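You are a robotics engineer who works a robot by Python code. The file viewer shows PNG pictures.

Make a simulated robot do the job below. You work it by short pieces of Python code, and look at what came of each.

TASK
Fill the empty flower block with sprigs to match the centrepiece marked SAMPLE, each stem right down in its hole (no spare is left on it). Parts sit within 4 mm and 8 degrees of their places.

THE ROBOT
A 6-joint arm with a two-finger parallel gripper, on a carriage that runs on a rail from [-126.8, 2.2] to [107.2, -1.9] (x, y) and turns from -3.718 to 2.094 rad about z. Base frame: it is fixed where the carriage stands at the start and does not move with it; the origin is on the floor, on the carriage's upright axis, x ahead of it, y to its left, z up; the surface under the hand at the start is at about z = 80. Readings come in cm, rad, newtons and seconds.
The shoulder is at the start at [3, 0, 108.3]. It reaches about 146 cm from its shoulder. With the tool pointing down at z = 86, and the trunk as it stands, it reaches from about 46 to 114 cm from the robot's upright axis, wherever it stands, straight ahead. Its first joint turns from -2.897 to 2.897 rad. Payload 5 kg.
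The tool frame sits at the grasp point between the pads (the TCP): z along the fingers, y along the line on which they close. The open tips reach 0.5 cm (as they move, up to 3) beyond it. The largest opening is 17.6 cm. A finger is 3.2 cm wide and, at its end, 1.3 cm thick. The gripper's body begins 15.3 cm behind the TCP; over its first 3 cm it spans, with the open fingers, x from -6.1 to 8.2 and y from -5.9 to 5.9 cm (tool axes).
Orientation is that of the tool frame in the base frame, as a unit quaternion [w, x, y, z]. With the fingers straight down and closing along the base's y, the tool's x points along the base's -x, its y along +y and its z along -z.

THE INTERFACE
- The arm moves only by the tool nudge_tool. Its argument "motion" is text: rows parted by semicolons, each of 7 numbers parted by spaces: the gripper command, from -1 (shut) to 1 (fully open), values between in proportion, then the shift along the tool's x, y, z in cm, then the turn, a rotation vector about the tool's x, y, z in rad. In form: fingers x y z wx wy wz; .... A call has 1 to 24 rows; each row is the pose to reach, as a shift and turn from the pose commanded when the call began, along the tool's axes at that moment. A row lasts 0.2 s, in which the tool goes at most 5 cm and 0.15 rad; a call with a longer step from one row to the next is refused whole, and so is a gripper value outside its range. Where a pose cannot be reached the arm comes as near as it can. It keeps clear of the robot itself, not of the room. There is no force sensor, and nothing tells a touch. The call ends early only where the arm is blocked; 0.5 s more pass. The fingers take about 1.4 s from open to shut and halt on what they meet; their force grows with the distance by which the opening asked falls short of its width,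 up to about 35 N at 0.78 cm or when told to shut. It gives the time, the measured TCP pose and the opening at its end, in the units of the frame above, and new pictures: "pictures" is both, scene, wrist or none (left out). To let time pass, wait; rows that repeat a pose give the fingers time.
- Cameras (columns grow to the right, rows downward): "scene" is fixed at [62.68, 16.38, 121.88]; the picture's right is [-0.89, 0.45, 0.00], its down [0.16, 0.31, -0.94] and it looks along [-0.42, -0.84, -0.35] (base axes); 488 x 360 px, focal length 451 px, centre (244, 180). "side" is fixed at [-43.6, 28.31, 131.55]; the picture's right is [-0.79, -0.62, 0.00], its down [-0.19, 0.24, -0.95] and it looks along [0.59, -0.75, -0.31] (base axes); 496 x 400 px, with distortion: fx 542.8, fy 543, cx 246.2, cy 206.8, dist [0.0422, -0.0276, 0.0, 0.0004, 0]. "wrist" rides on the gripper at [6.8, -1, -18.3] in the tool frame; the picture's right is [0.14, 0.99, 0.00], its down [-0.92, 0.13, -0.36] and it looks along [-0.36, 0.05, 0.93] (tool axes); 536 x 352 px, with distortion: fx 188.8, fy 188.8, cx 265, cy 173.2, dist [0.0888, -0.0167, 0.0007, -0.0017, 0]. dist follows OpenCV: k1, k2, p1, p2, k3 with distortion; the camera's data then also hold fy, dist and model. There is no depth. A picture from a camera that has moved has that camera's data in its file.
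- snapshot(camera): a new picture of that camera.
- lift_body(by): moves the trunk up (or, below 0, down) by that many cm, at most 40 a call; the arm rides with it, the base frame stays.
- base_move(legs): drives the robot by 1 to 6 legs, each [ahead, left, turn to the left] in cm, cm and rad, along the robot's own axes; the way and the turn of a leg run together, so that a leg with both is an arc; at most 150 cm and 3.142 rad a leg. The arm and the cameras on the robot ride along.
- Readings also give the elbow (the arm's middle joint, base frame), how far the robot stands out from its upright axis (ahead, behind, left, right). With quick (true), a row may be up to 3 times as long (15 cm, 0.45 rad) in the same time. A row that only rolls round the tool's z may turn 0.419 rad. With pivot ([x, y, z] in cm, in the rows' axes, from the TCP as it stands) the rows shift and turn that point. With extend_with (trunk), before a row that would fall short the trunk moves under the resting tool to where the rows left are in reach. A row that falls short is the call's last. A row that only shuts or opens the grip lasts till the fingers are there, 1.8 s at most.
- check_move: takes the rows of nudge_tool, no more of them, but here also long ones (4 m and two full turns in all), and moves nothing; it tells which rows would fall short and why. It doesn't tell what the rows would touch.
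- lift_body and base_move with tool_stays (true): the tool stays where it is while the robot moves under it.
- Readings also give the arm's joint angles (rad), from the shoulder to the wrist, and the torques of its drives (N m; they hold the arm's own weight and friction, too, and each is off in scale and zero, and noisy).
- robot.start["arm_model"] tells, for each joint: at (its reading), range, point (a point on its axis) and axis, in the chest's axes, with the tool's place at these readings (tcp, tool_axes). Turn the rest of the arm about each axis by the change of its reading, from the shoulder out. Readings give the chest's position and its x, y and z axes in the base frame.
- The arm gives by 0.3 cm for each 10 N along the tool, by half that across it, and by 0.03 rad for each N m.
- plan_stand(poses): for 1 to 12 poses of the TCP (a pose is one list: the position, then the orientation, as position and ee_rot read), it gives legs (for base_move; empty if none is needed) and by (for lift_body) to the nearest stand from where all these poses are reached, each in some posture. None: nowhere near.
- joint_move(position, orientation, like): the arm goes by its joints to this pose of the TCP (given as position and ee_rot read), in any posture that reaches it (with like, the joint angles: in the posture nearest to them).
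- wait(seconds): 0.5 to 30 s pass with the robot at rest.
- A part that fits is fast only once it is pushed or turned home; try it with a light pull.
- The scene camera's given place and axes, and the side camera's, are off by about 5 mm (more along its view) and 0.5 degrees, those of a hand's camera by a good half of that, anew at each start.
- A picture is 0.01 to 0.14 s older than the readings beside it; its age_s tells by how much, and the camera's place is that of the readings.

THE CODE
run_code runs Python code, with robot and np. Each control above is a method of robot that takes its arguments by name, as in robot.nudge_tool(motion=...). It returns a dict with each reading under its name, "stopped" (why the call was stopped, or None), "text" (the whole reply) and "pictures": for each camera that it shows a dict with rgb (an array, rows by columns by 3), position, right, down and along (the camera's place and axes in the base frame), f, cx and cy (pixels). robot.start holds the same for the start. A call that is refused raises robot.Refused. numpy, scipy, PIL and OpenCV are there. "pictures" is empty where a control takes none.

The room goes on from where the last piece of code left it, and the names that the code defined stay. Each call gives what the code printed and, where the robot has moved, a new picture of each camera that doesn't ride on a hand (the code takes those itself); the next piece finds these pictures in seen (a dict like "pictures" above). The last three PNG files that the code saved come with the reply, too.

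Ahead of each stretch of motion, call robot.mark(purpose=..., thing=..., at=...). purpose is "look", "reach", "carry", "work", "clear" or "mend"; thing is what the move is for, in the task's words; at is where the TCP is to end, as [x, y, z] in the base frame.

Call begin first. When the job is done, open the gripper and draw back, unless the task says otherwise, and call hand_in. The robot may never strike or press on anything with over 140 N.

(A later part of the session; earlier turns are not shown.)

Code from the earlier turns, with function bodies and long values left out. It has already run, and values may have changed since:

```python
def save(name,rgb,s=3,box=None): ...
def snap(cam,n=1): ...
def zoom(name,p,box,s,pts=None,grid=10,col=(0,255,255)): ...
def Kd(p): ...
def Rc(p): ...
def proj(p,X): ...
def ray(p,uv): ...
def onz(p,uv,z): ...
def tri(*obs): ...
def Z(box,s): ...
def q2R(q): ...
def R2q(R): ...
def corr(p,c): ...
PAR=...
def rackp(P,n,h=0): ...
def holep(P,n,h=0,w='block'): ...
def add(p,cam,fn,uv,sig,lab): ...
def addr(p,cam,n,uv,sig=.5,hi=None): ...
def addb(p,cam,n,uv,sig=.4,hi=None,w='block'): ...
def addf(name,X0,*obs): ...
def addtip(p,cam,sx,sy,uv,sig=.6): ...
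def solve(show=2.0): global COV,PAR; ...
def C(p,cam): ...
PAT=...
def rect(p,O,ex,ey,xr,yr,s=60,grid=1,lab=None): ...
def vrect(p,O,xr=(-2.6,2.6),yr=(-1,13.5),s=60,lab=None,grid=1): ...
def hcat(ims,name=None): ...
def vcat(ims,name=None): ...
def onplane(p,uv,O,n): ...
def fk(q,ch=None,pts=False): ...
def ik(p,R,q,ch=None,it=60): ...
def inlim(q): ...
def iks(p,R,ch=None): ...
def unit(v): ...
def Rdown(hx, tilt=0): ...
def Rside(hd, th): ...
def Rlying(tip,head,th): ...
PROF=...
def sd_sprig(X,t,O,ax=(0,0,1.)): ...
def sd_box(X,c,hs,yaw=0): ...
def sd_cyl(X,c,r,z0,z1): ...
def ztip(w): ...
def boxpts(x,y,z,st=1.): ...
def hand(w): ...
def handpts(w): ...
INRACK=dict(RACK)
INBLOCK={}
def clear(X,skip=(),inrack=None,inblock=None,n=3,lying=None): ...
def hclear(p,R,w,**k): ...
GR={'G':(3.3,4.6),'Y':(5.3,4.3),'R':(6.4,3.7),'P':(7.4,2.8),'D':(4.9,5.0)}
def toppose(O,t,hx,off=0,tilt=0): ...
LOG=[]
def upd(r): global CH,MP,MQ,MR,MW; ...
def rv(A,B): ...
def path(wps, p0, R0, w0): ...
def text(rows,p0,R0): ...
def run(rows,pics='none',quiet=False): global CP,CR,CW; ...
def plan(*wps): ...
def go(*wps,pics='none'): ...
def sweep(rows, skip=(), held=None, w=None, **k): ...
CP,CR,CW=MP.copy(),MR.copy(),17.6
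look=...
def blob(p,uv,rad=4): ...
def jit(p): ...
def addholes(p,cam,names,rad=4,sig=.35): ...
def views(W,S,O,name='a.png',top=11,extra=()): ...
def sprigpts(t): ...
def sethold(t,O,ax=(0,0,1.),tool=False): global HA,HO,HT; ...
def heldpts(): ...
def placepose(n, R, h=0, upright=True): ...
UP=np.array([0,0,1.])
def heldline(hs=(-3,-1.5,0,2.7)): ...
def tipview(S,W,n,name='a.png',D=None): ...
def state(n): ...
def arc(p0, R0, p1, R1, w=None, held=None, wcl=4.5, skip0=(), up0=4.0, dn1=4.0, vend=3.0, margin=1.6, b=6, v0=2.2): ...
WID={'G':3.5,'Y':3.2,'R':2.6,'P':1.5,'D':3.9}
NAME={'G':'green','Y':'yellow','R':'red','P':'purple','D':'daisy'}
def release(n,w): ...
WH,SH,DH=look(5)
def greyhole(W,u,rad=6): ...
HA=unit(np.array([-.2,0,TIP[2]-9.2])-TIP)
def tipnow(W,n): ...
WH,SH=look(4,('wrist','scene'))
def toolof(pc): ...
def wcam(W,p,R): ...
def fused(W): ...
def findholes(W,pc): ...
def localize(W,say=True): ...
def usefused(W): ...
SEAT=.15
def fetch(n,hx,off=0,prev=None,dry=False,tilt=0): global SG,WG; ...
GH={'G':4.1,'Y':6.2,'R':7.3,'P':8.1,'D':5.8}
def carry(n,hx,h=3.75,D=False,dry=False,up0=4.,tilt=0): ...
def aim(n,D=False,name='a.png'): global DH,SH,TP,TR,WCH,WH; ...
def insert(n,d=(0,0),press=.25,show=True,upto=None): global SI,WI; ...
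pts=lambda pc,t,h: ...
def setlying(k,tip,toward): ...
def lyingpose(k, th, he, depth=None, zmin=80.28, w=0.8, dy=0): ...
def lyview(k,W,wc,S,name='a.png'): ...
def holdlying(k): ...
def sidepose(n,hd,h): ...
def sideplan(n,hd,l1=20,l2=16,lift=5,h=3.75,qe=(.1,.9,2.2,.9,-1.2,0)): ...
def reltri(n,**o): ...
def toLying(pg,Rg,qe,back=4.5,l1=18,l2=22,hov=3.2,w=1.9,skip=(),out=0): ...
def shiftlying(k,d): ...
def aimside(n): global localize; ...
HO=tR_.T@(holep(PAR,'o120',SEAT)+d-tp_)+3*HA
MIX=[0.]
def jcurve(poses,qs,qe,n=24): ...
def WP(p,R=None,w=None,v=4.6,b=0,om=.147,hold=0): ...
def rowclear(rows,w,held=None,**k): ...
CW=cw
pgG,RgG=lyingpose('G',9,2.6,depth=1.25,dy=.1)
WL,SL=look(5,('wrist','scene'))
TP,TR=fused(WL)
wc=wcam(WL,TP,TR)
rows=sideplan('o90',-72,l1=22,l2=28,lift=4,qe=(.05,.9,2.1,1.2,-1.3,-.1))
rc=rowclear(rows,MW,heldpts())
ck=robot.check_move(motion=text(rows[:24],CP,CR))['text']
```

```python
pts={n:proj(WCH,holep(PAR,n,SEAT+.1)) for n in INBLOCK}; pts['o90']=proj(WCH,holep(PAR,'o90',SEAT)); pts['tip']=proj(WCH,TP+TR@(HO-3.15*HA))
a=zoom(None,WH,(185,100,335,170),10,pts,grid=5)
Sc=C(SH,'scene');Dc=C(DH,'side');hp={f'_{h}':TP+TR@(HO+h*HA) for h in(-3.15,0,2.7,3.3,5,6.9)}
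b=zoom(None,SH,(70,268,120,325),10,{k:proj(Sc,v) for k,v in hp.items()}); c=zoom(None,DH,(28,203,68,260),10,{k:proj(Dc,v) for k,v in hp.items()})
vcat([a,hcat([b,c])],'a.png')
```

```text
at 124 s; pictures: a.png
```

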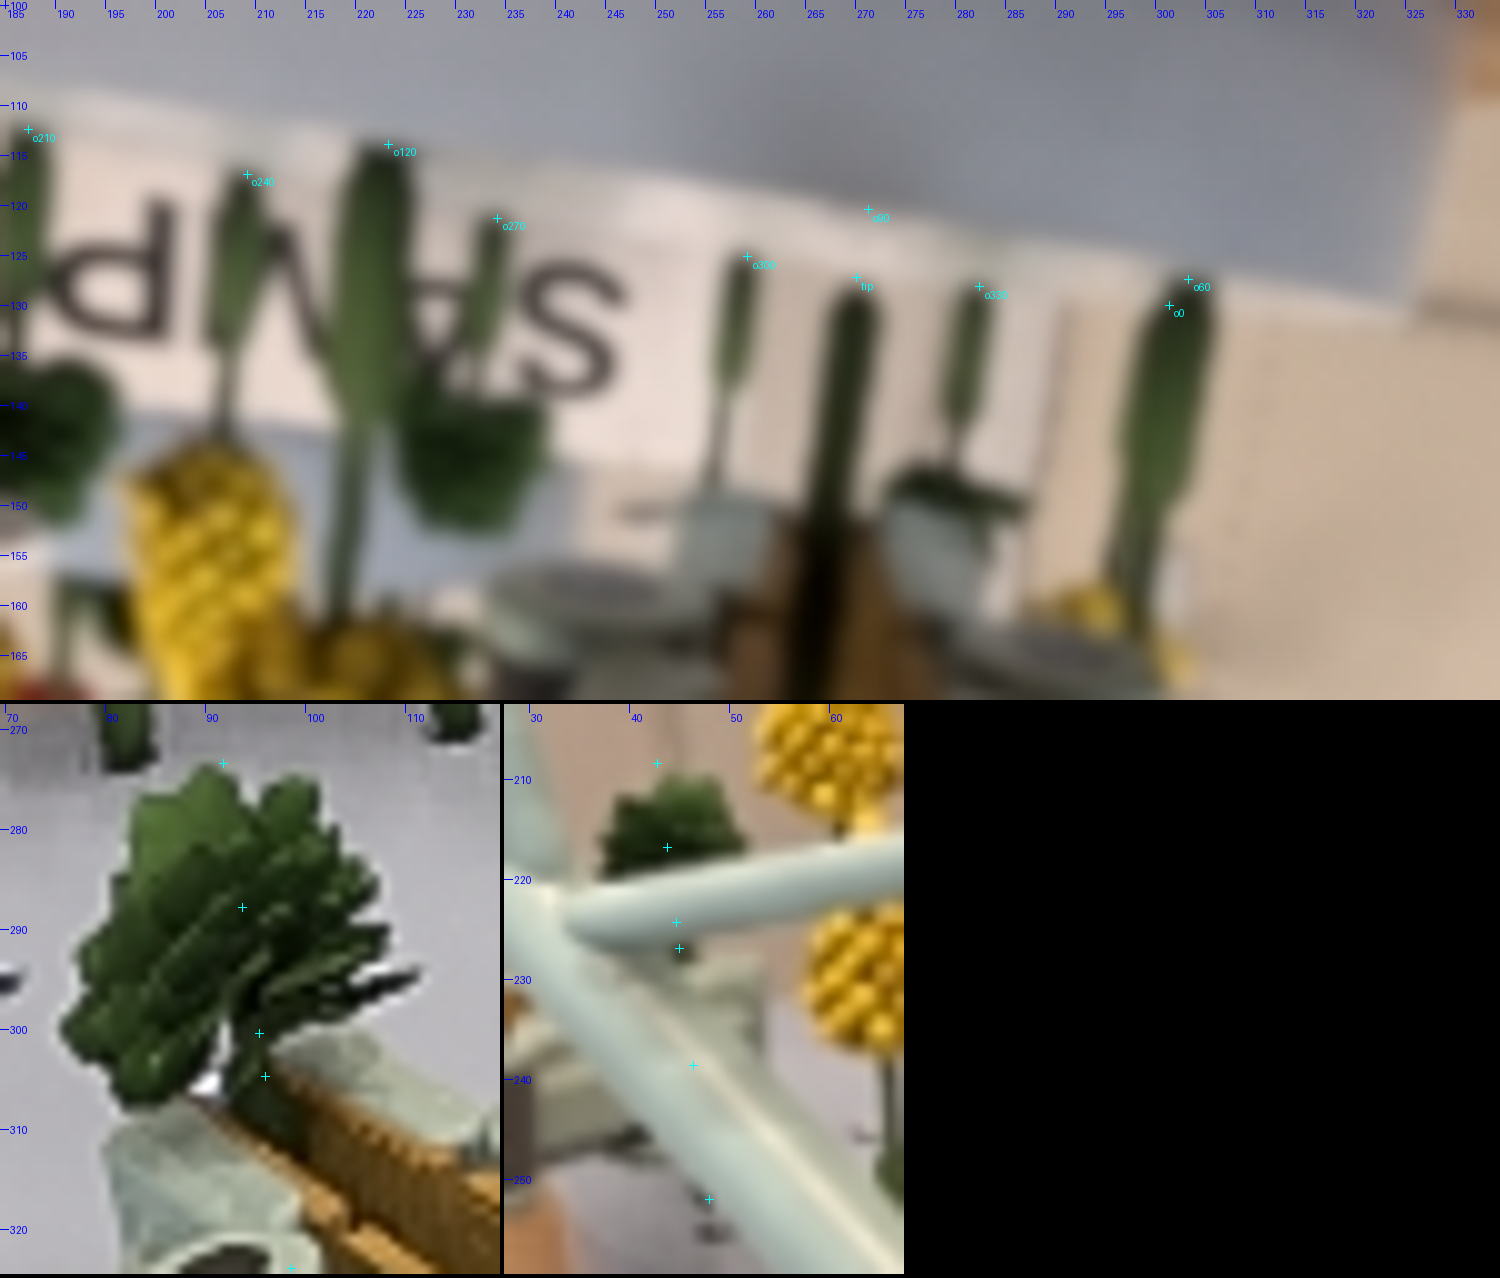

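```python
print(hclear(CP-(3.75-.9)*UP,CR,.85,n=2))
pin=CP+[-.04,-.04,0]
go(WP(pin-.35*UP,v=.4),WP(pin-1.4*UP,v=.5),WP(pin-2.85*UP,v=.8,hold=1))
WI,SI,DI=look(4); tp_,tR_=fused(WI); print('shoulder - seat',tp_+tR_@HO-holep(PAR,'o90',SEAT),LOG[-2]['joint torques'],LOG[-1]['joint torques'])
views(WI,SI,holep(PAR,'o90',SEAT))
```

```text
[('block', 0.38), ('o120', 1.89)]
t=125.2 rows=5 at [ 57.98 -29.72  85.88] err [-0.05 -0.04 -0.18] rot err [-0.003, -0.004, 0.004] w 0.85
shoulder - seat [-0.11 -0.02  0.82] [1.05, -69.66, -4.82, -8.13, -1.03, -3.67, -0.21] [-0.22, -68.17, -4.52, -5.52, 0.27, -2.62, -0.47]
at 125 s; pictures: scene, side, a.png
```

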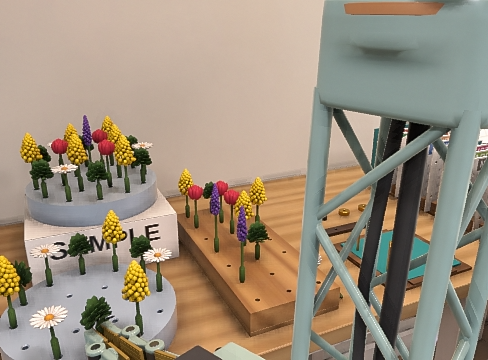

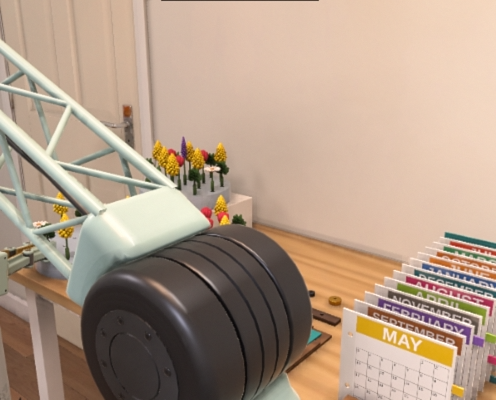

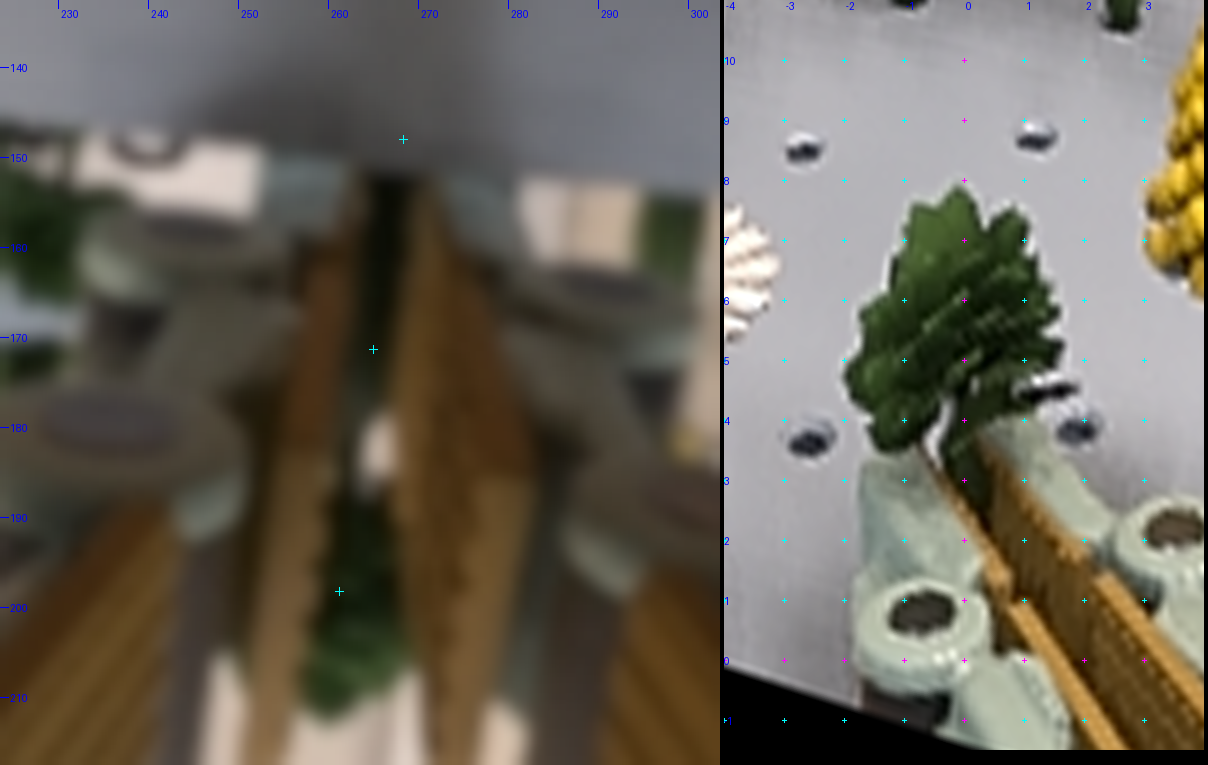

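```python
robot.mark(purpose='clear',thing='green sprig',at=(CP-4.8*CR[:,2]).tolist())
INBLOCK['o90']='G'
go(WP(CP,w=2.0,hold=1),WP(CP-4.8*CR[:,2],v=2))
WI,SI,DI=look(4); wc=wcam(WI,*fused(WI))
hcat([vrect(wc,holep(PAR,'o90',SEAT),(-7,7),(-1.5,11)),vrect(C(SI,'scene'),holep(PAR,'o90',SEAT),(-3,3),(-1.5,11)),vrect(C(DI,'side'),holep(PAR,'o90',SEAT),(-3,3),(-1.5,11))],'a.png')
```

```text
t=126.9 rows=4 at [ 56.46 -24.98  86.78] err [-0.11  0.2  -0.03] rot err [-0.001, -0.003, 0.008] w 2.0
at 127 s; pictures: scene, side, a.png
```

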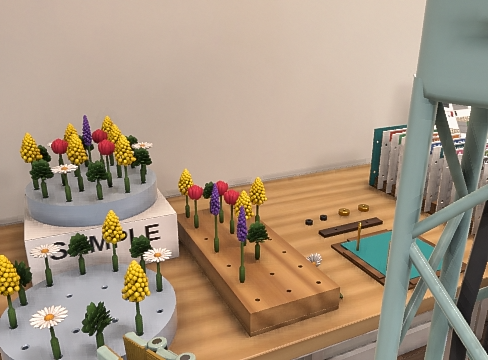

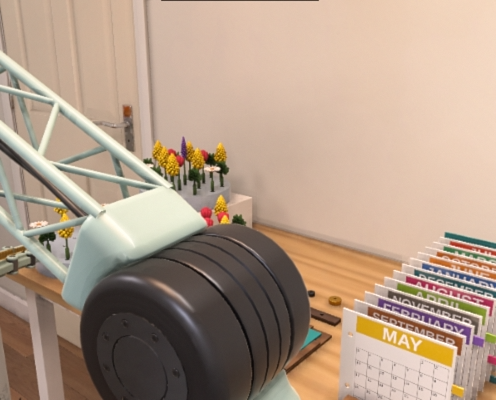

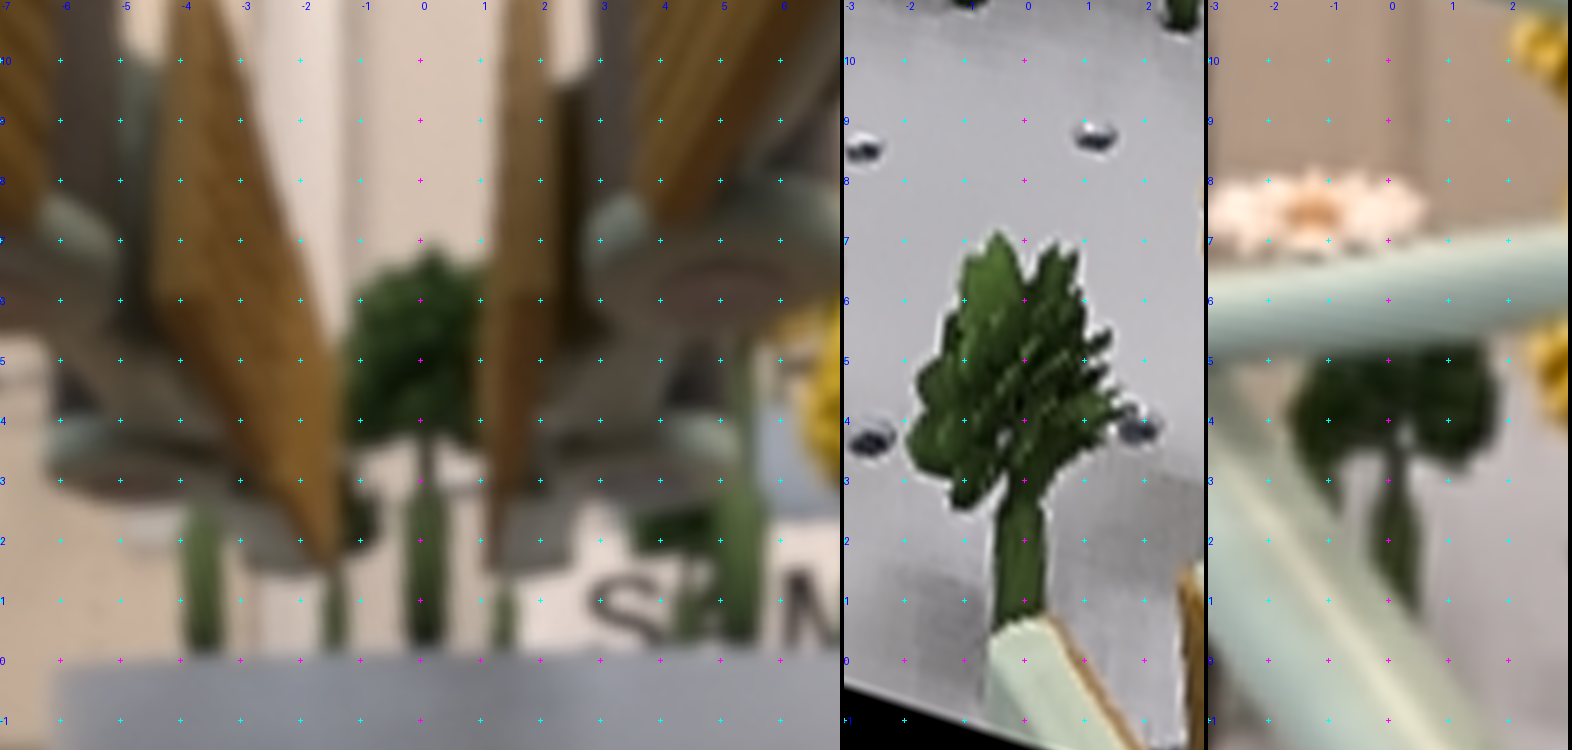

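```python
def grasped(n,prev=None):
    global WG,SG
    t=INRACK.pop(n); WG,SG=look(3,('wrist','scene')); tp,tR=fused(WG)
    O=tR.T@(rackp(PAR,n)-tp); a=tR.T@UP; g=O+GH[t]*a; print('grip point',g,'shoulder',O); g[1]=-.08; mid=O-1.5*a; ax=unit(g-mid)
    sethold(t,mid+1.5*ax,ax,True); print('held',HO,HA)
    ex=[vrect(C(SG,'scene'),holep(PAR,prev,SEAT),(-3,3),(-1.5,13),lab=prev)] if prev else []
    views(WG,SG,rackp(PAR,n),'g.png',extra=ex)
p,R=toppose(rackp(PAR,'B4'),'G',134,off=-.1)
MIX[0]=.25
cv=jcurve([(CP+1*UP,CR),(CP+20*UP,CR),(p+24*UP,R),(p+7*UP,R)],MQ,(.72,.5,2.07,0,.6,.08))
rows=plan(*[WP(a,b,4.8) for a,b in cv],WP(p+1.2*UP,R,v=3),WP(p,R,v=.8,hold=1))
print(len(rows),np.array([r[0] for r in rows]).T.round(1)); sweep(rows,skip=('B4',)); rc=rowclear(rows,4.8,skip=('B4',))
rows+=[(p,R,2.2)]
ck=robot.check_move(motion=text(rows[:24],CP,CR))['text'];print(ck)
```

```text
q from [-0.09  1.    2.1   1.36 -1.4  -0.04] to [ 0.73  0.45  2.04 -0.    0.66  0.07]
18 [[ 56.6  56.5  56.2  55.6  54.9  53.7  51.9  49.3  46.1  42.7  39.3  36.   32.8  31.3  31.2  31.2  31.2  31.2]
 [-25.2 -25.6 -26.8 -28.  -29.3 -30.8 -32.5 -34.4 -36.2 -37.9 -39.4 -40.8 -42.1 -42.7 -42.7 -42.7 -42.7 -42.7]
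 [ 88.5  92.4  96.   98.4 100.5 102.3 103.9 105.1 105.7 105.6 105.  103.9 101.4  97.6  94.7  91.9  90.8  90. ]]
18 rows; clear [('B3', 0.32), ('A5', 1.5), ('o120', 1.56), ('o90', 1.97), ('block', 2.51)] joint margin 0.27 step 0.24 q end [ 0.73  0.54  2.08 -0.    0.52  0.07]
[('o120', 1.61), ('o120', 1.76), ('o120', 1.67), ('o120', 1.71), ('o120', 2.96), ('o120', 4.62), ('o120', 6.49), ('block', 17.16), ('block', 17.98), ('rack', 17.66), ('rack', 17.25), ('rack', 16.41), ('A5', 2.82), ('B3', 1.7), ('B3', 0.67), ('B3', 0.34), ('B3', 0.33), ('B3', 0.32)]
every row is in reach
at 127 s; pictures: scene, side
```

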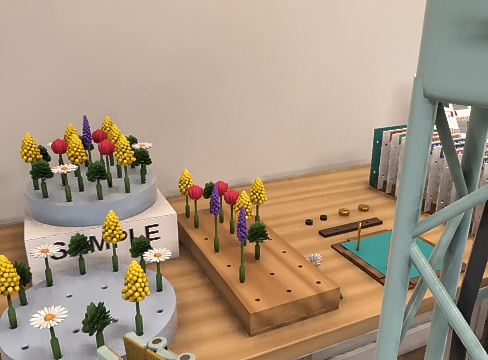

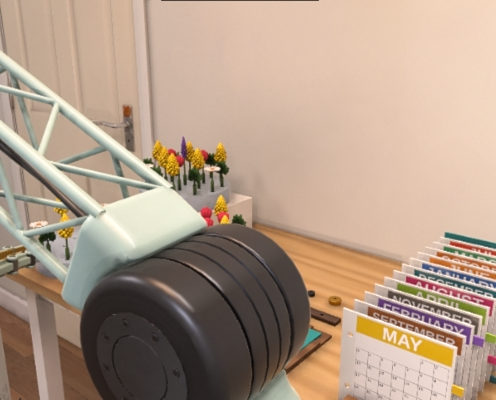

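```python
p,R=toppose(rackp(PAR,'B4'),'G',134,off=-.35)
cv=jcurve([(CP+1*UP,CR),(CP+21*UP,CR),(p+25*UP,R),(p+9*UP,R)],MQ,(.72,.5,2.07,0,.6,.08))
rows=plan(*[WP(a,b,4.8 if i>3 else None) for i,(a,b) in enumerate(cv)],WP(p+1.2*UP,R,v=3),WP(p,R,v=.8,hold=1))
m=sweep(rows,skip=('B4',)); rows+=[(p,R,2.2)]
ck=robot.check_move(motion=text(rows[:24],CP,CR))['text'];print(ck); assert m>.45 and ck.startswith('every')
robot.mark(purpose='reach',thing='green sprig in the rack',at=p.tolist())
run(rows); grasped('B4','o90'); print(MQ)
assert 3.4<MW<4.1
carry('o30',120,D=True)
```

```text
q from [-0.09  1.    2.1   1.36 -1.4  -0.04] to [ 0.73  0.42  2.03 -0.    0.69  0.07]
19 rows; clear [('B3', 0.56), ('A5', 1.5), ('o120', 1.8), ('o90', 1.89), ('block', 2.57)] joint margin 0.27 step 0.39 q end [ 0.73  0.53  2.09 -0.    0.52  0.07]
every row is in reach
t=132.5 rows=20 at [ 30.85 -42.22  89.96] err [-0.22  0.29 -0.07] rot err [0.002, 0.006, 0.002] w 3.79
grip point [-0.67 -0.07  1.98] shoulder [-0.69 -0.06  6.08]
held [-0.69 -0.07  6.08] [ 0. -0. -1.]
[ 0.73  0.53  2.09 -0.    0.52  0.08]
16 rows; clear [('B3', 0.6), ('held-block', 0.75), ('held-B3', 1.19), ('o60', 1.21), ('A5', 1.59)] joint margin 0.49 step 0.10 q end [ 0.41  0.81  1.37 -0.    0.97  0.64]
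at the seat [('o60', 0.8), ('o0', 2.15), ('block', 3.23)]
t=136.2 rows=16 at [ 66.43 -36.14  93.64] err [-0.22 -0.11 -0.  ] rot err [0.005, 0.002, -0.0] w 3.83
4 holes; shift [ 0.13  0.01 -0.01] rot [0.0001, -0.0004, 0.0001] rms px 0.13
  tip px [ 25.  340.7] hole px [ 24.7 346.4]
  tip px [265.  154.1] hole px [265.7 153.3]
  tip px [ 47.  236.9] hole px [ 47.1 239.9]
  tip - hole [-0.16  0.    0.71]  by command [0.   0.   0.75]
at 136 s; pictures: scene, side, g.png, a.png
```

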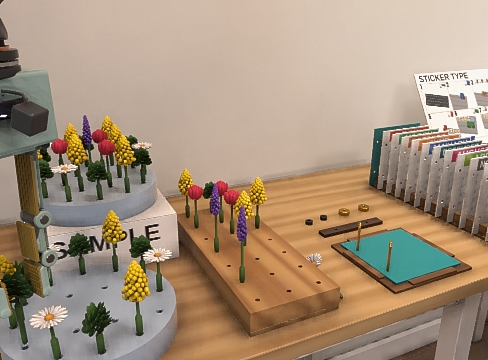

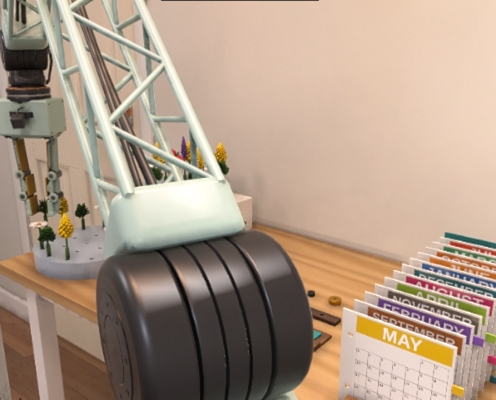

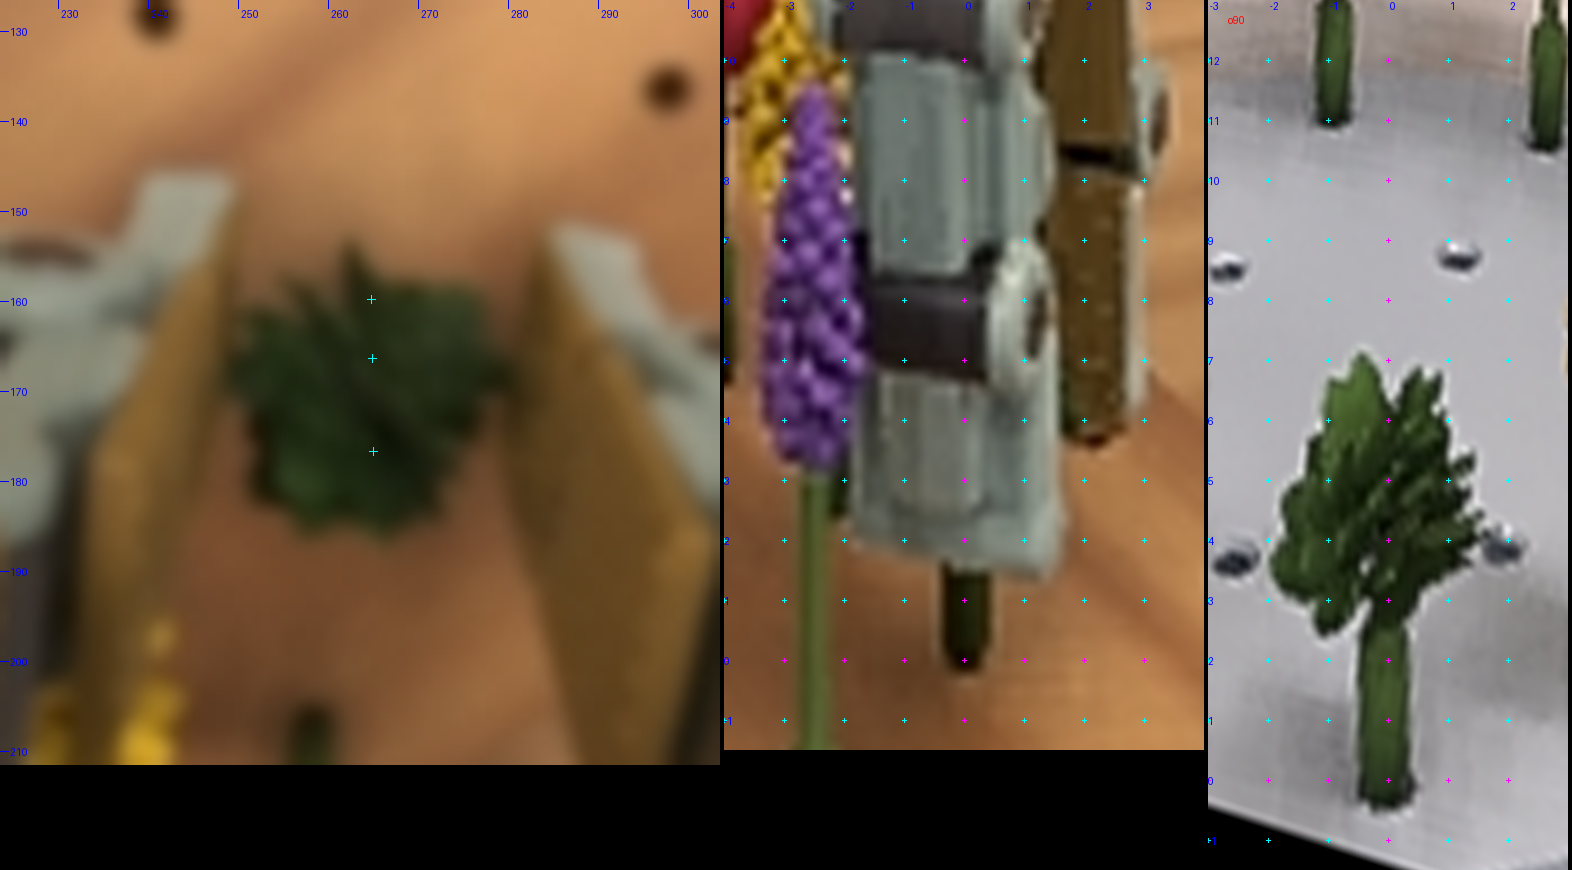

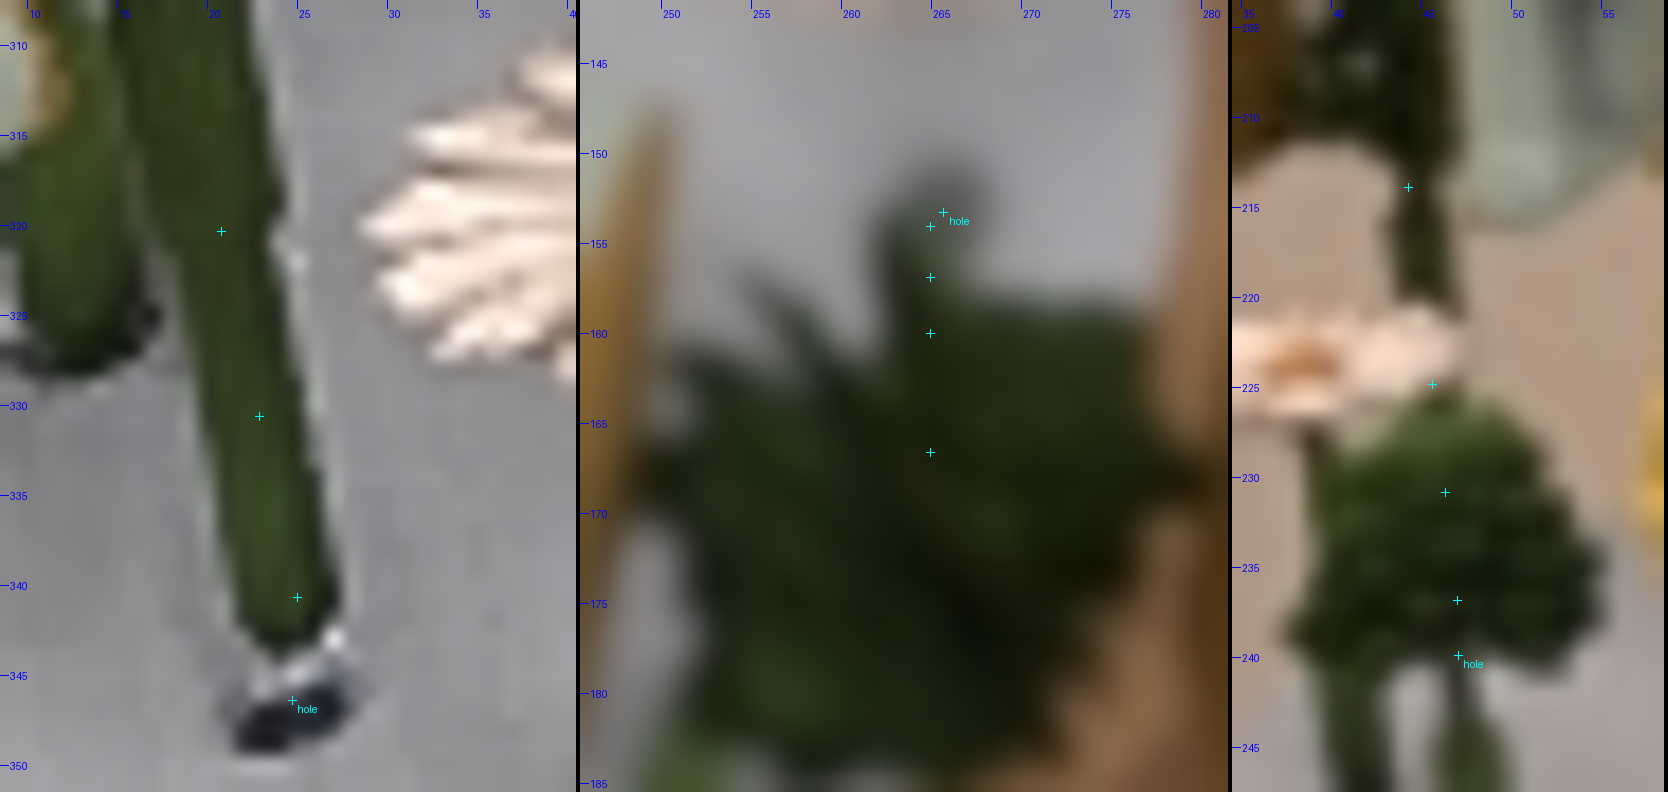

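```python
insert('o30',(.02,.04))
```

```text
t=137.9 rows=6 at [ 66.62 -36.09  89.93] err [-0.05 -0.1   0.29] rot err [0.006, 0.004, -0.0] w 3.83
5 holes; shift [0.02 0.03 0.  ] rot [-0.0, 0.0, -0.0003] rms px 0.17
  shoulder - seat [-0.    0.    0.09] torques [0.39, -76.19, -4.44, -23.32, -0.67, -0.04, -0.25] [0.64, -71.58, -4.44, -20.47, -0.68, -0.61, -0.37]
at 138 s; pictures: scene, side, a.png
```

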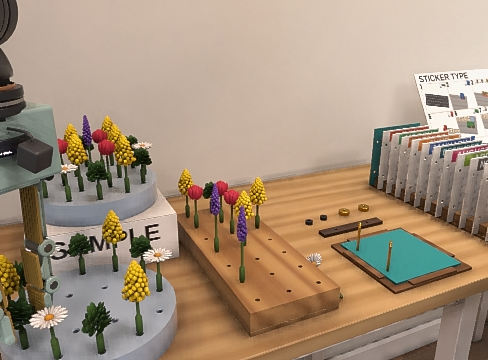

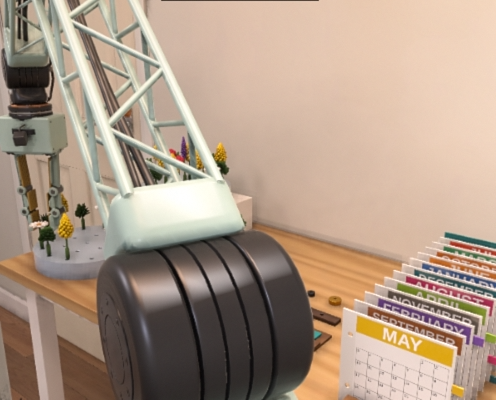

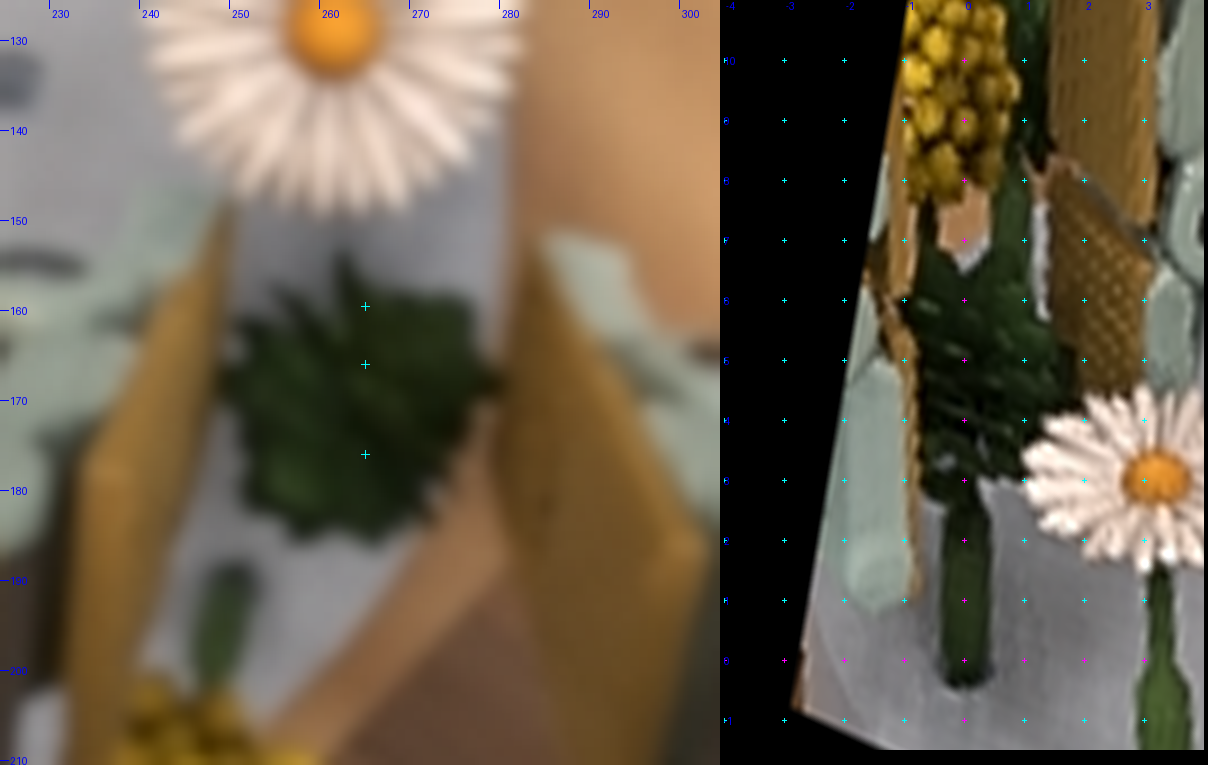

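```python
def fetch(n,hx,off=0,prev=None,dry=False,tilt=0,minclear=.2):
    t=INRACK[n]; p,R=toppose(rackp(PAR,n),t,hx,off,tilt)
    wps=arc(CP,CR,p,R,GR[t][1],wcl=max(GR[t][1],CW),v0=3,dn1=5.5); wps[-1:]=[WP(p+1.4*UP,v=2.4),WP(p,v=.8,hold=1)]
    rows=plan(*wps); m=sweep(rows,skip=(n,prev)); rows+=[(p,R,WID[t]-1.3)]
    if dry: return rows
    assert m>=minclear
    robot.mark(purpose='reach',thing=NAME[t]+' sprig in the rack',at=p.tolist())
    run(rows); grasped(n,prev)
release('o30',4.7)
fetch('B0',134,off=-.1,prev='o30')
assert 3.4<MW<4.1
carry('o150',62)
```

```text
t=138.7 rows=1 at [ 66.74 -36.13  89.64] err [ 0.07 -0.14 -0.  ] rot err [0.002, 0.002, -0.0] w 4.68
17 rows; clear [('A0', 0.32), ('B1', 0.5), ('o60', 0.76), ('A1', 0.92), ('o240', 1.63)] joint margin 0.85 step 0.08 q end [ 0.93  0.69  1.72 -0.    0.73 -0.12]
t=143.2 rows=18 at [ 30.76 -63.46  89.95] err [-0.12  0.04 -0.08] rot err [-0.002, 0.001, 0.004] w 3.83
grip point [-0.24  0.01  2.03] shoulder [-0.24  0.02  6.13]
held [-0.24 -0.01  6.13] [-0.   -0.02 -1.  ]
17 rows; clear [('A0', 0.36), ('B1', 0.5), ('held-block', 0.75), ('o120', 1.34), ('held-A0', 1.37)] joint margin 0.80 step 0.20 q end [ 0.5   0.62  1.77 -0.    0.77  1.56]
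at the seat [('o120', 1.25), ('o180', 1.79), ('block', 3.22)]
t=147.1 rows=17 at [ 50.05 -36.09  93.54] err [-0.1   0.11 -0.15] rot err [-0.001, -0.0, 0.002] w 3.83
4 holes; shift [ 0.16 -0.13  0.08] rot [-0.0005, -0.0007, -0.0003] rms px 0.09
  tip px [158.8 305.6] hole px [159.3 310.3]
  tip px [266.1 151.1] hole px [266.  149.7]
  tip - hole [ 0.02 -0.02  0.67]  by command [0.   0.   0.75]
at 147 s; pictures: scene, side, g.png, a.png
```

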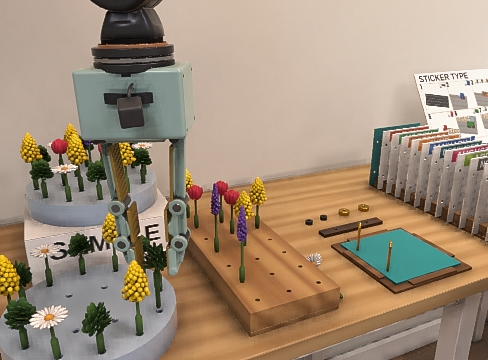

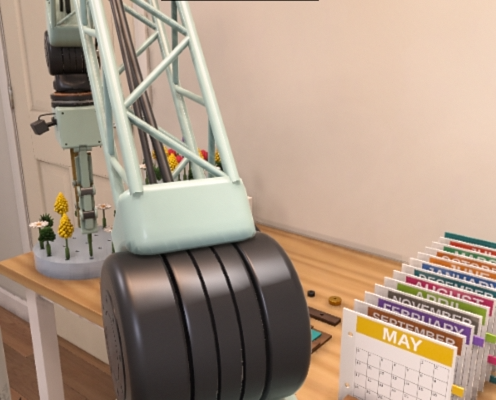

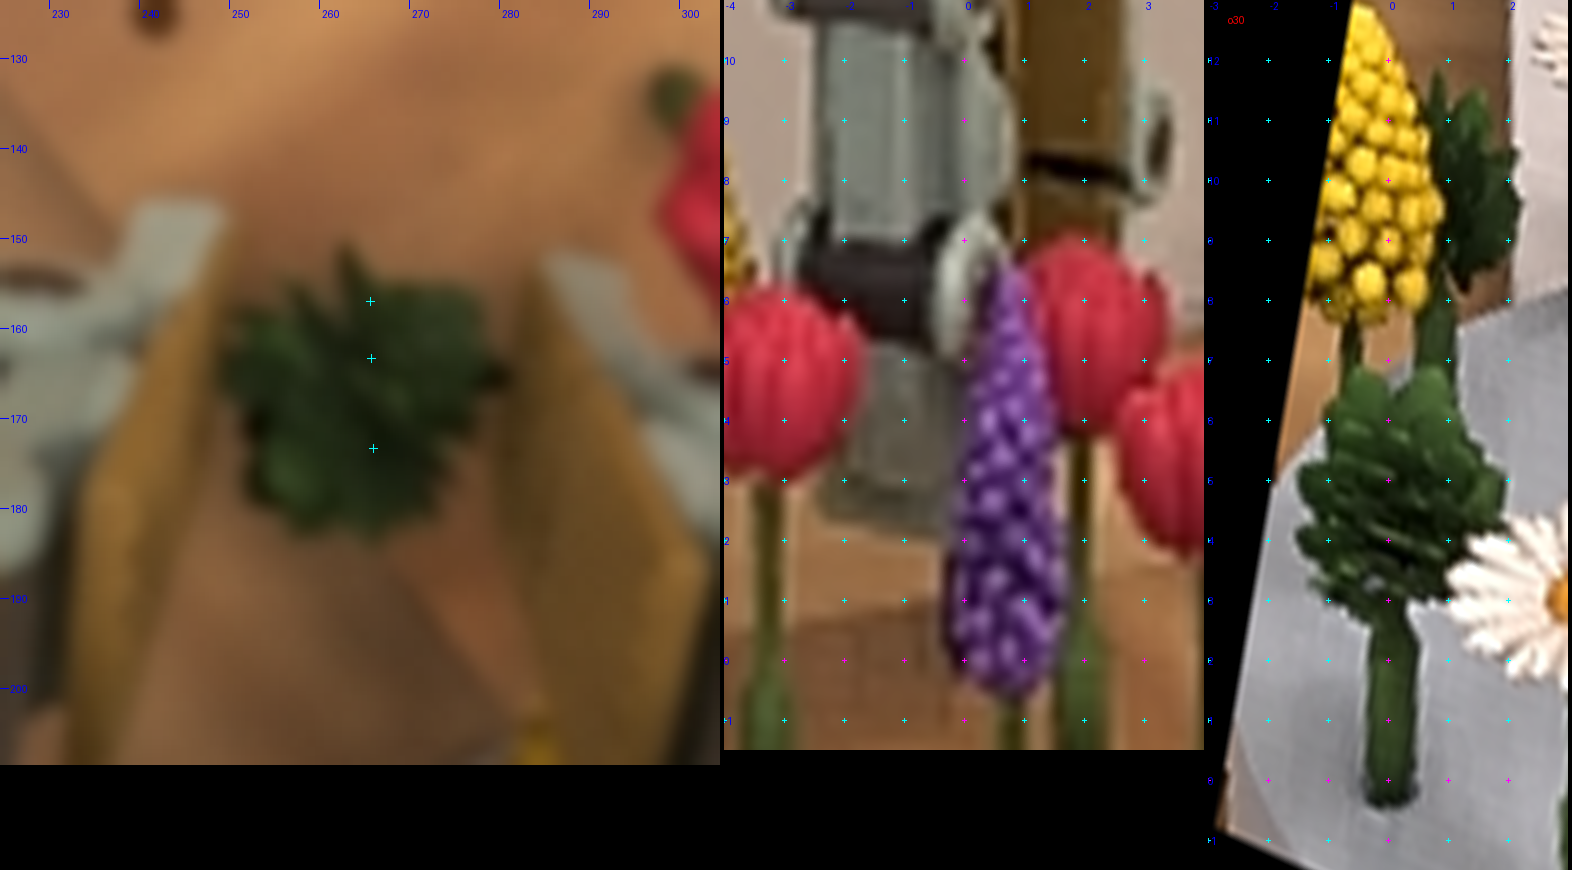

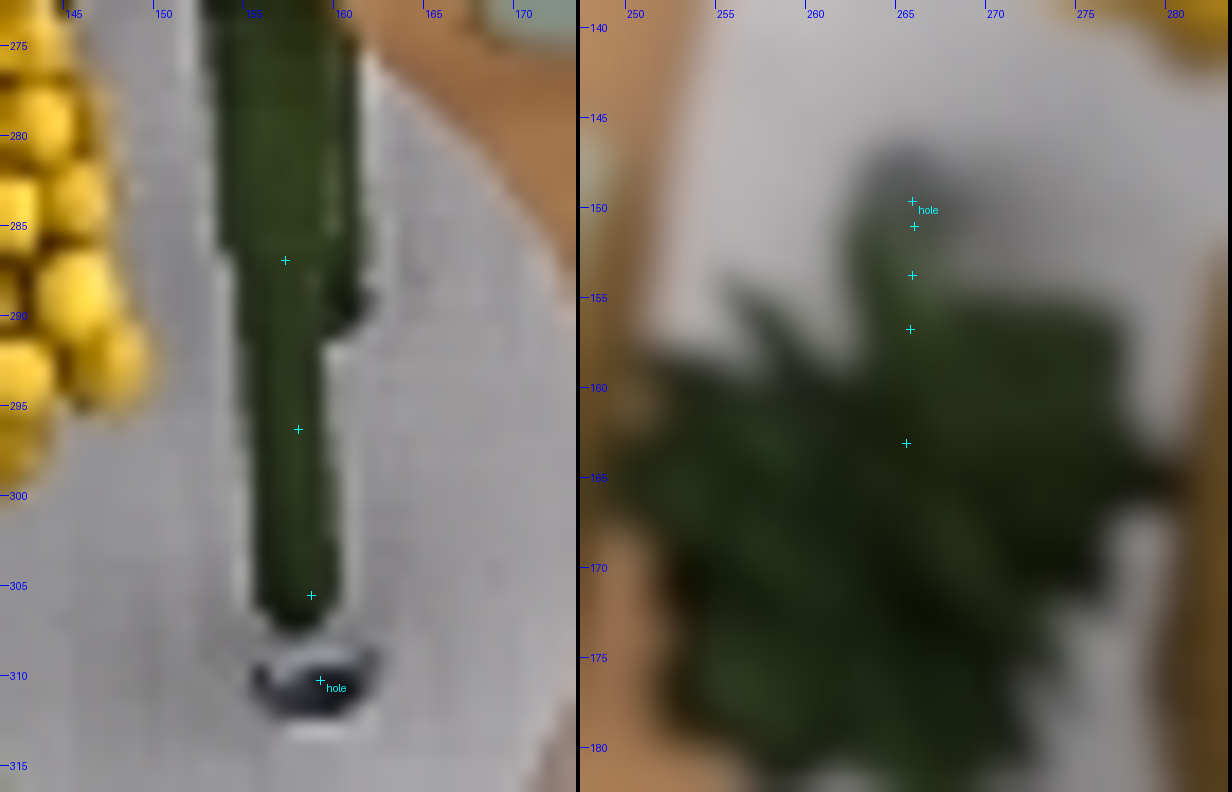

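```python
aim('o150',True)
```

```text
4 holes; shift [ 0.16 -0.12  0.08] rot [-0.0005, -0.0007, -0.0003] rms px 0.09
  tip px [158.8 305.6] hole px [159.3 310.3]
  tip px [266.1 151.1] hole px [266.  149.7]
  tip px [ 90.7 254.8] hole px [ 90.9 258.1]
  tip - hole [ 0.02 -0.02  0.66]  by command [0.   0.   0.75]
at 147 s; pictures: a.png
```

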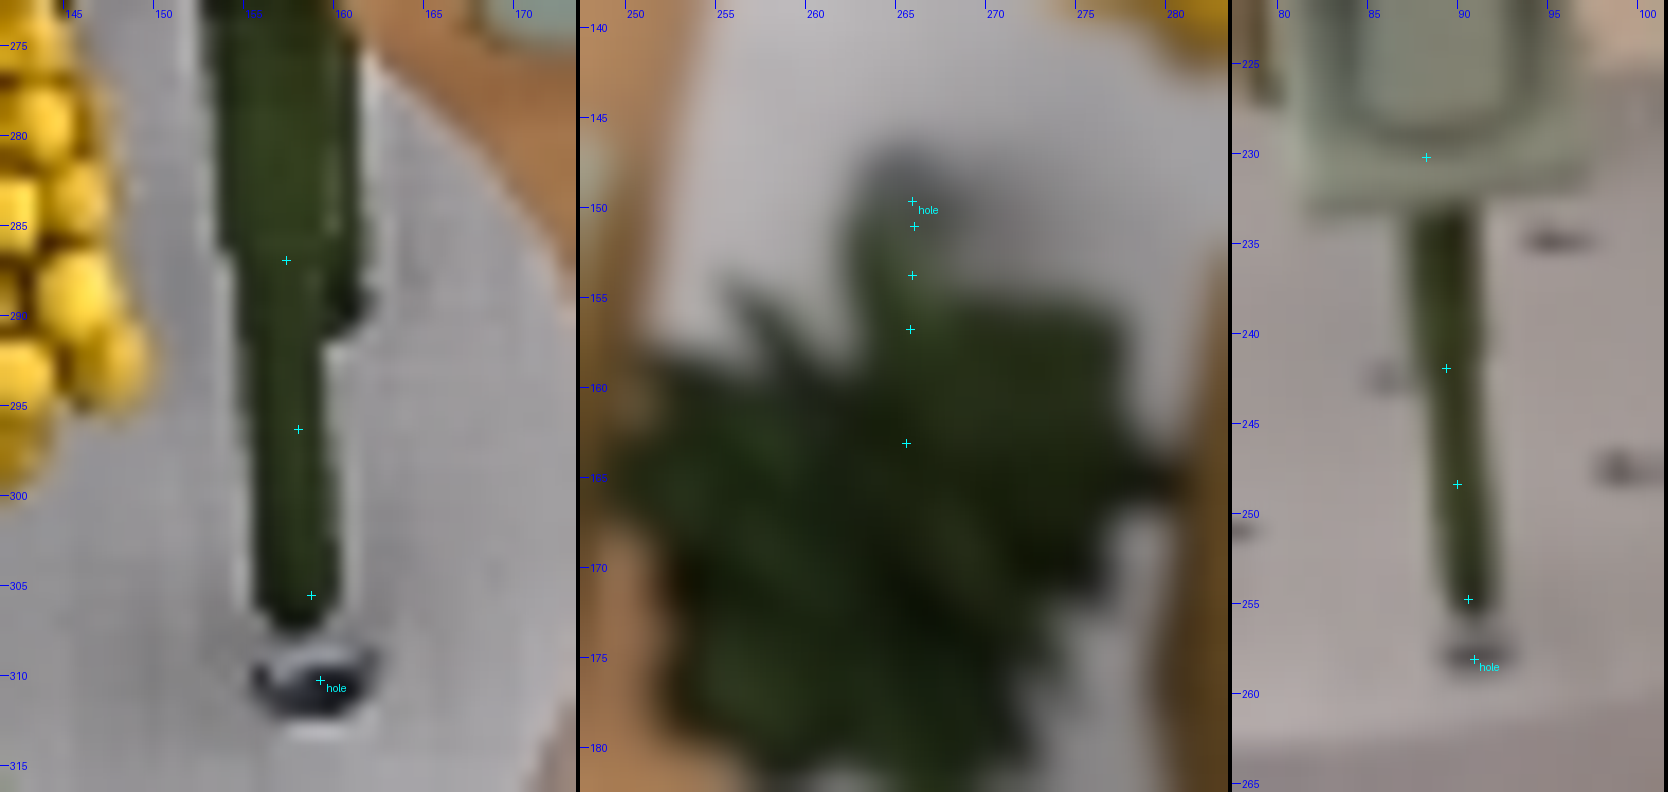

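```python
insert('o150',(-.08,.05))
```

```text
t=148.5 rows=6 at [ 49.92 -36.38  89.88] err [-0.15 -0.23  0.19] rot err [-0.001, -0.005, 0.0] w 3.83
4 holes; shift [ 0.04 -0.08  0.06] rot [-0.0003, -0.0003, -0.0002] rms px 0.16
  shoulder - seat [-0.13 -0.19 -0.02] torques [0.27, -64.0, -4.19, -20.81, -0.74, 0.16, -0.28] [1.87, -58.0, -4.1, -16.69, -1.0, 0.24, -0.23]
at 149 s; pictures: scene, side, a.png
```

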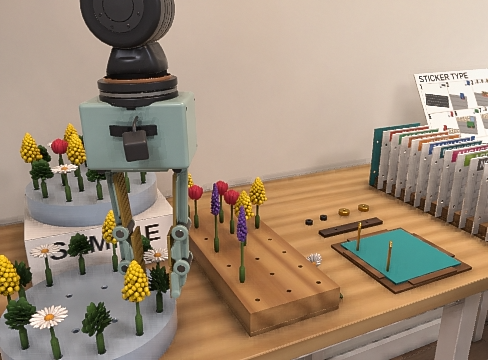

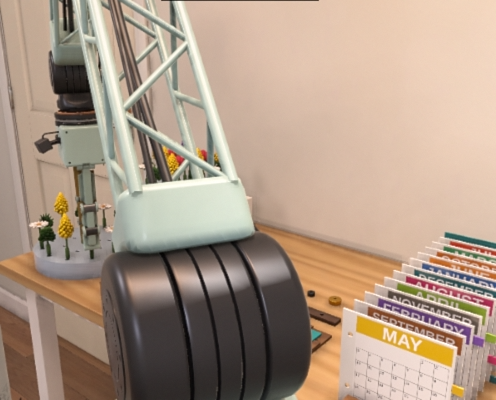

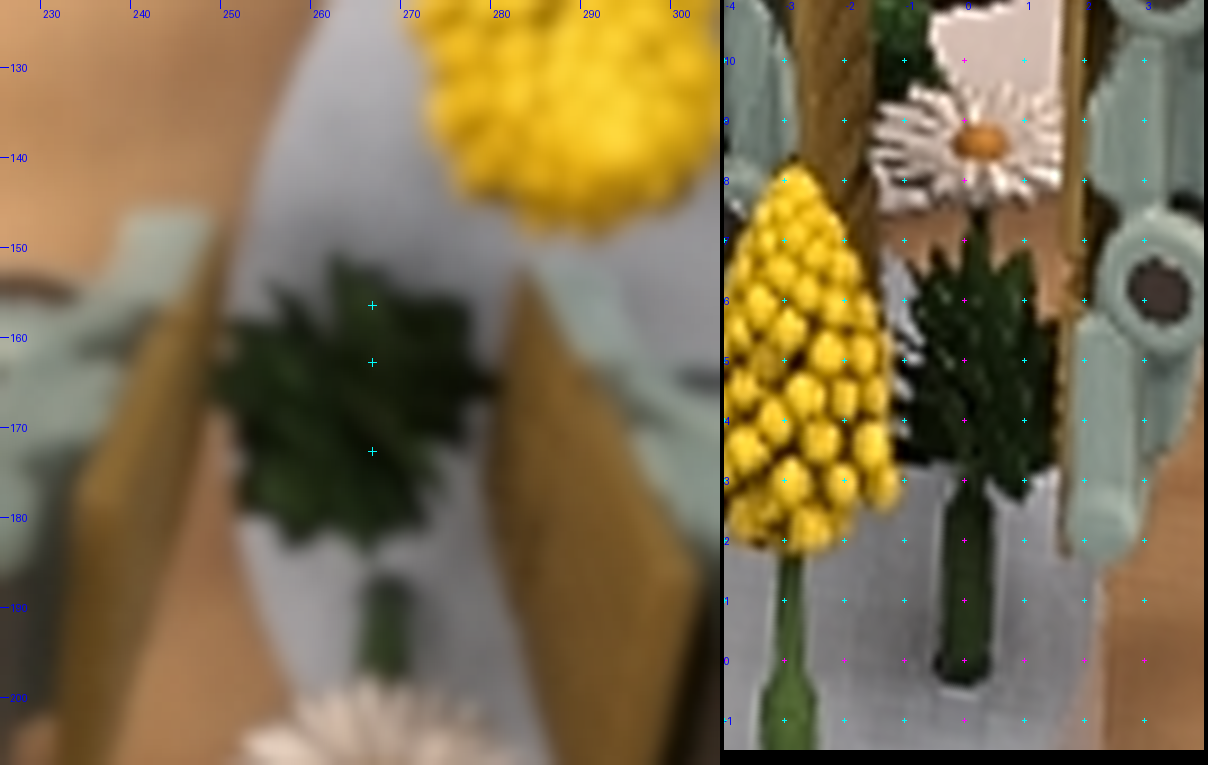

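```python
INBLOCK['o150']='G'
PROF['R']=[(0,-3.15),(.3,-3.15),(.4,0),(.4,2.7),(.22,3),(.22,5.7),(1.1,6.0),(1.45,7),(1.45,7.8),(1.0,8.6),(0,8.8)]
def best(n,t,blk,tiph,wopen,hxs,offs):
    out=[]
    for hx in hxs:
        for off in offs:
            R=Rdown(hx); m=9
            for dz in(0,1.5,3):
                p=holep(PAR,n,SEAT+tiph+dz)+3*UP-off*R[:,0]
                c=hclear(p,R,wopen,inblock=blk,inrack={},lying={},n=1)[0]
                if c[1]<m: m,k=c[1],c[0]
            out.append((m,hx,off,k))
    return sorted(out)[::-1][:4]
blk=dict(INBLOCK,c='P')
for order in (('Y','R'),('R','Y')):
    b=dict(blk); print(order)
    for t in order:
        for n in [k for k in PAT if k[0]=='i' and PAT[k]==t]:
            a=int(n[1:])-1
            print(' ',n,t,best(n,t,b,{'Y':5.3,'R':6.6}[t],{'Y':4.3,'R':3.5}[t],[a+d for d in(-10,0,10)],(-.9,-.6,-.3,0)))
        for n in [k for k in PAT if k[0]=='i' and PAT[k]==t]: b[n]=t
```

```text
('Y', 'R')
  i60 Y [(0.88, 59, 0, 'o90'), (0.72, 69, 0, 'o30'), (0.72, 49, 0, 'o90'), (0.66, 59, -0.3, 'o90')]
  i180 Y [(0.88, 179, 0, 'o210'), (0.72, 189, 0, 'o150'), (0.72, 169, 0, 'o210'), (0.66, 179, -0.3, 'o210')]
  i300 Y [(0.88, 299, 0, 'o330'), (0.72, 309, 0, 'o270'), (0.72, 289, 0, 'o330'), (0.66, 299, -0.3, 'o330')]
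  i0 R [(0.51, -1, -0.9, 'i300'), (0.27, -1, -0.6, 'i300'), (0.24, 9, -0.9, 'i60'), (0.24, -11, -0.9, 'i300')]
  i120 R [(0.51, 119, -0.9, 'i60'), (0.27, 119, -0.6, 'i60'), (0.24, 129, -0.9, 'i180'), (0.24, 109, -0.9, 'i60')]
  i240 R [(0.51, 239, -0.9, 'i180'), (0.27, 239, -0.6, 'i180'), (0.24, 249, -0.9, 'i300'), (0.24, 229, -0.9, 'i180')]
('R', 'Y')
  i0 R [(1.55, -1, 0, 'o30'), (1.49, 9, 0, 'o330'), (1.49, -11, 0, 'o30'), (1.36, -1, -0.3, 'o30')]
  i120 R [(1.55, 119, 0, 'o150'), (1.49, 129, 0, 'o90'), (1.49, 109, 0, 'o150'), (1.36, 119, -0.3, 'o150')]
  i240 R [(1.55, 239, 0, 'o270'), (1.49, 249, 0, 'o210'), (1.49, 229, 0, 'o270'), (1.36, 239, -0.3, 'o270')]
  i60 Y [(0.29, 59, -0.9, 'o30'), (0.12, 59, -0.6, 'i0'), (-0.12, 69, -0.9, 'i120'), (-0.12, 49, -0.9, 'i0')]
  i180 Y [(0.29, 179, -0.9, 'o150'), (0.12, 179, -0.6, 'i120'), (-0.12, 189, -0.9, 'i240'), (-0.12, 169, -0.9, 'i120')]
  i300 Y [(0.29, 299, -0.9, 'o270'), (0.12, 299, -0.6, 'i240'), (-0.12, 309, -0.9, 'i0'), (-0.12, 289, -0.9, 'i240')]
at 149 s; pictures: none, as the robot has not moved
```

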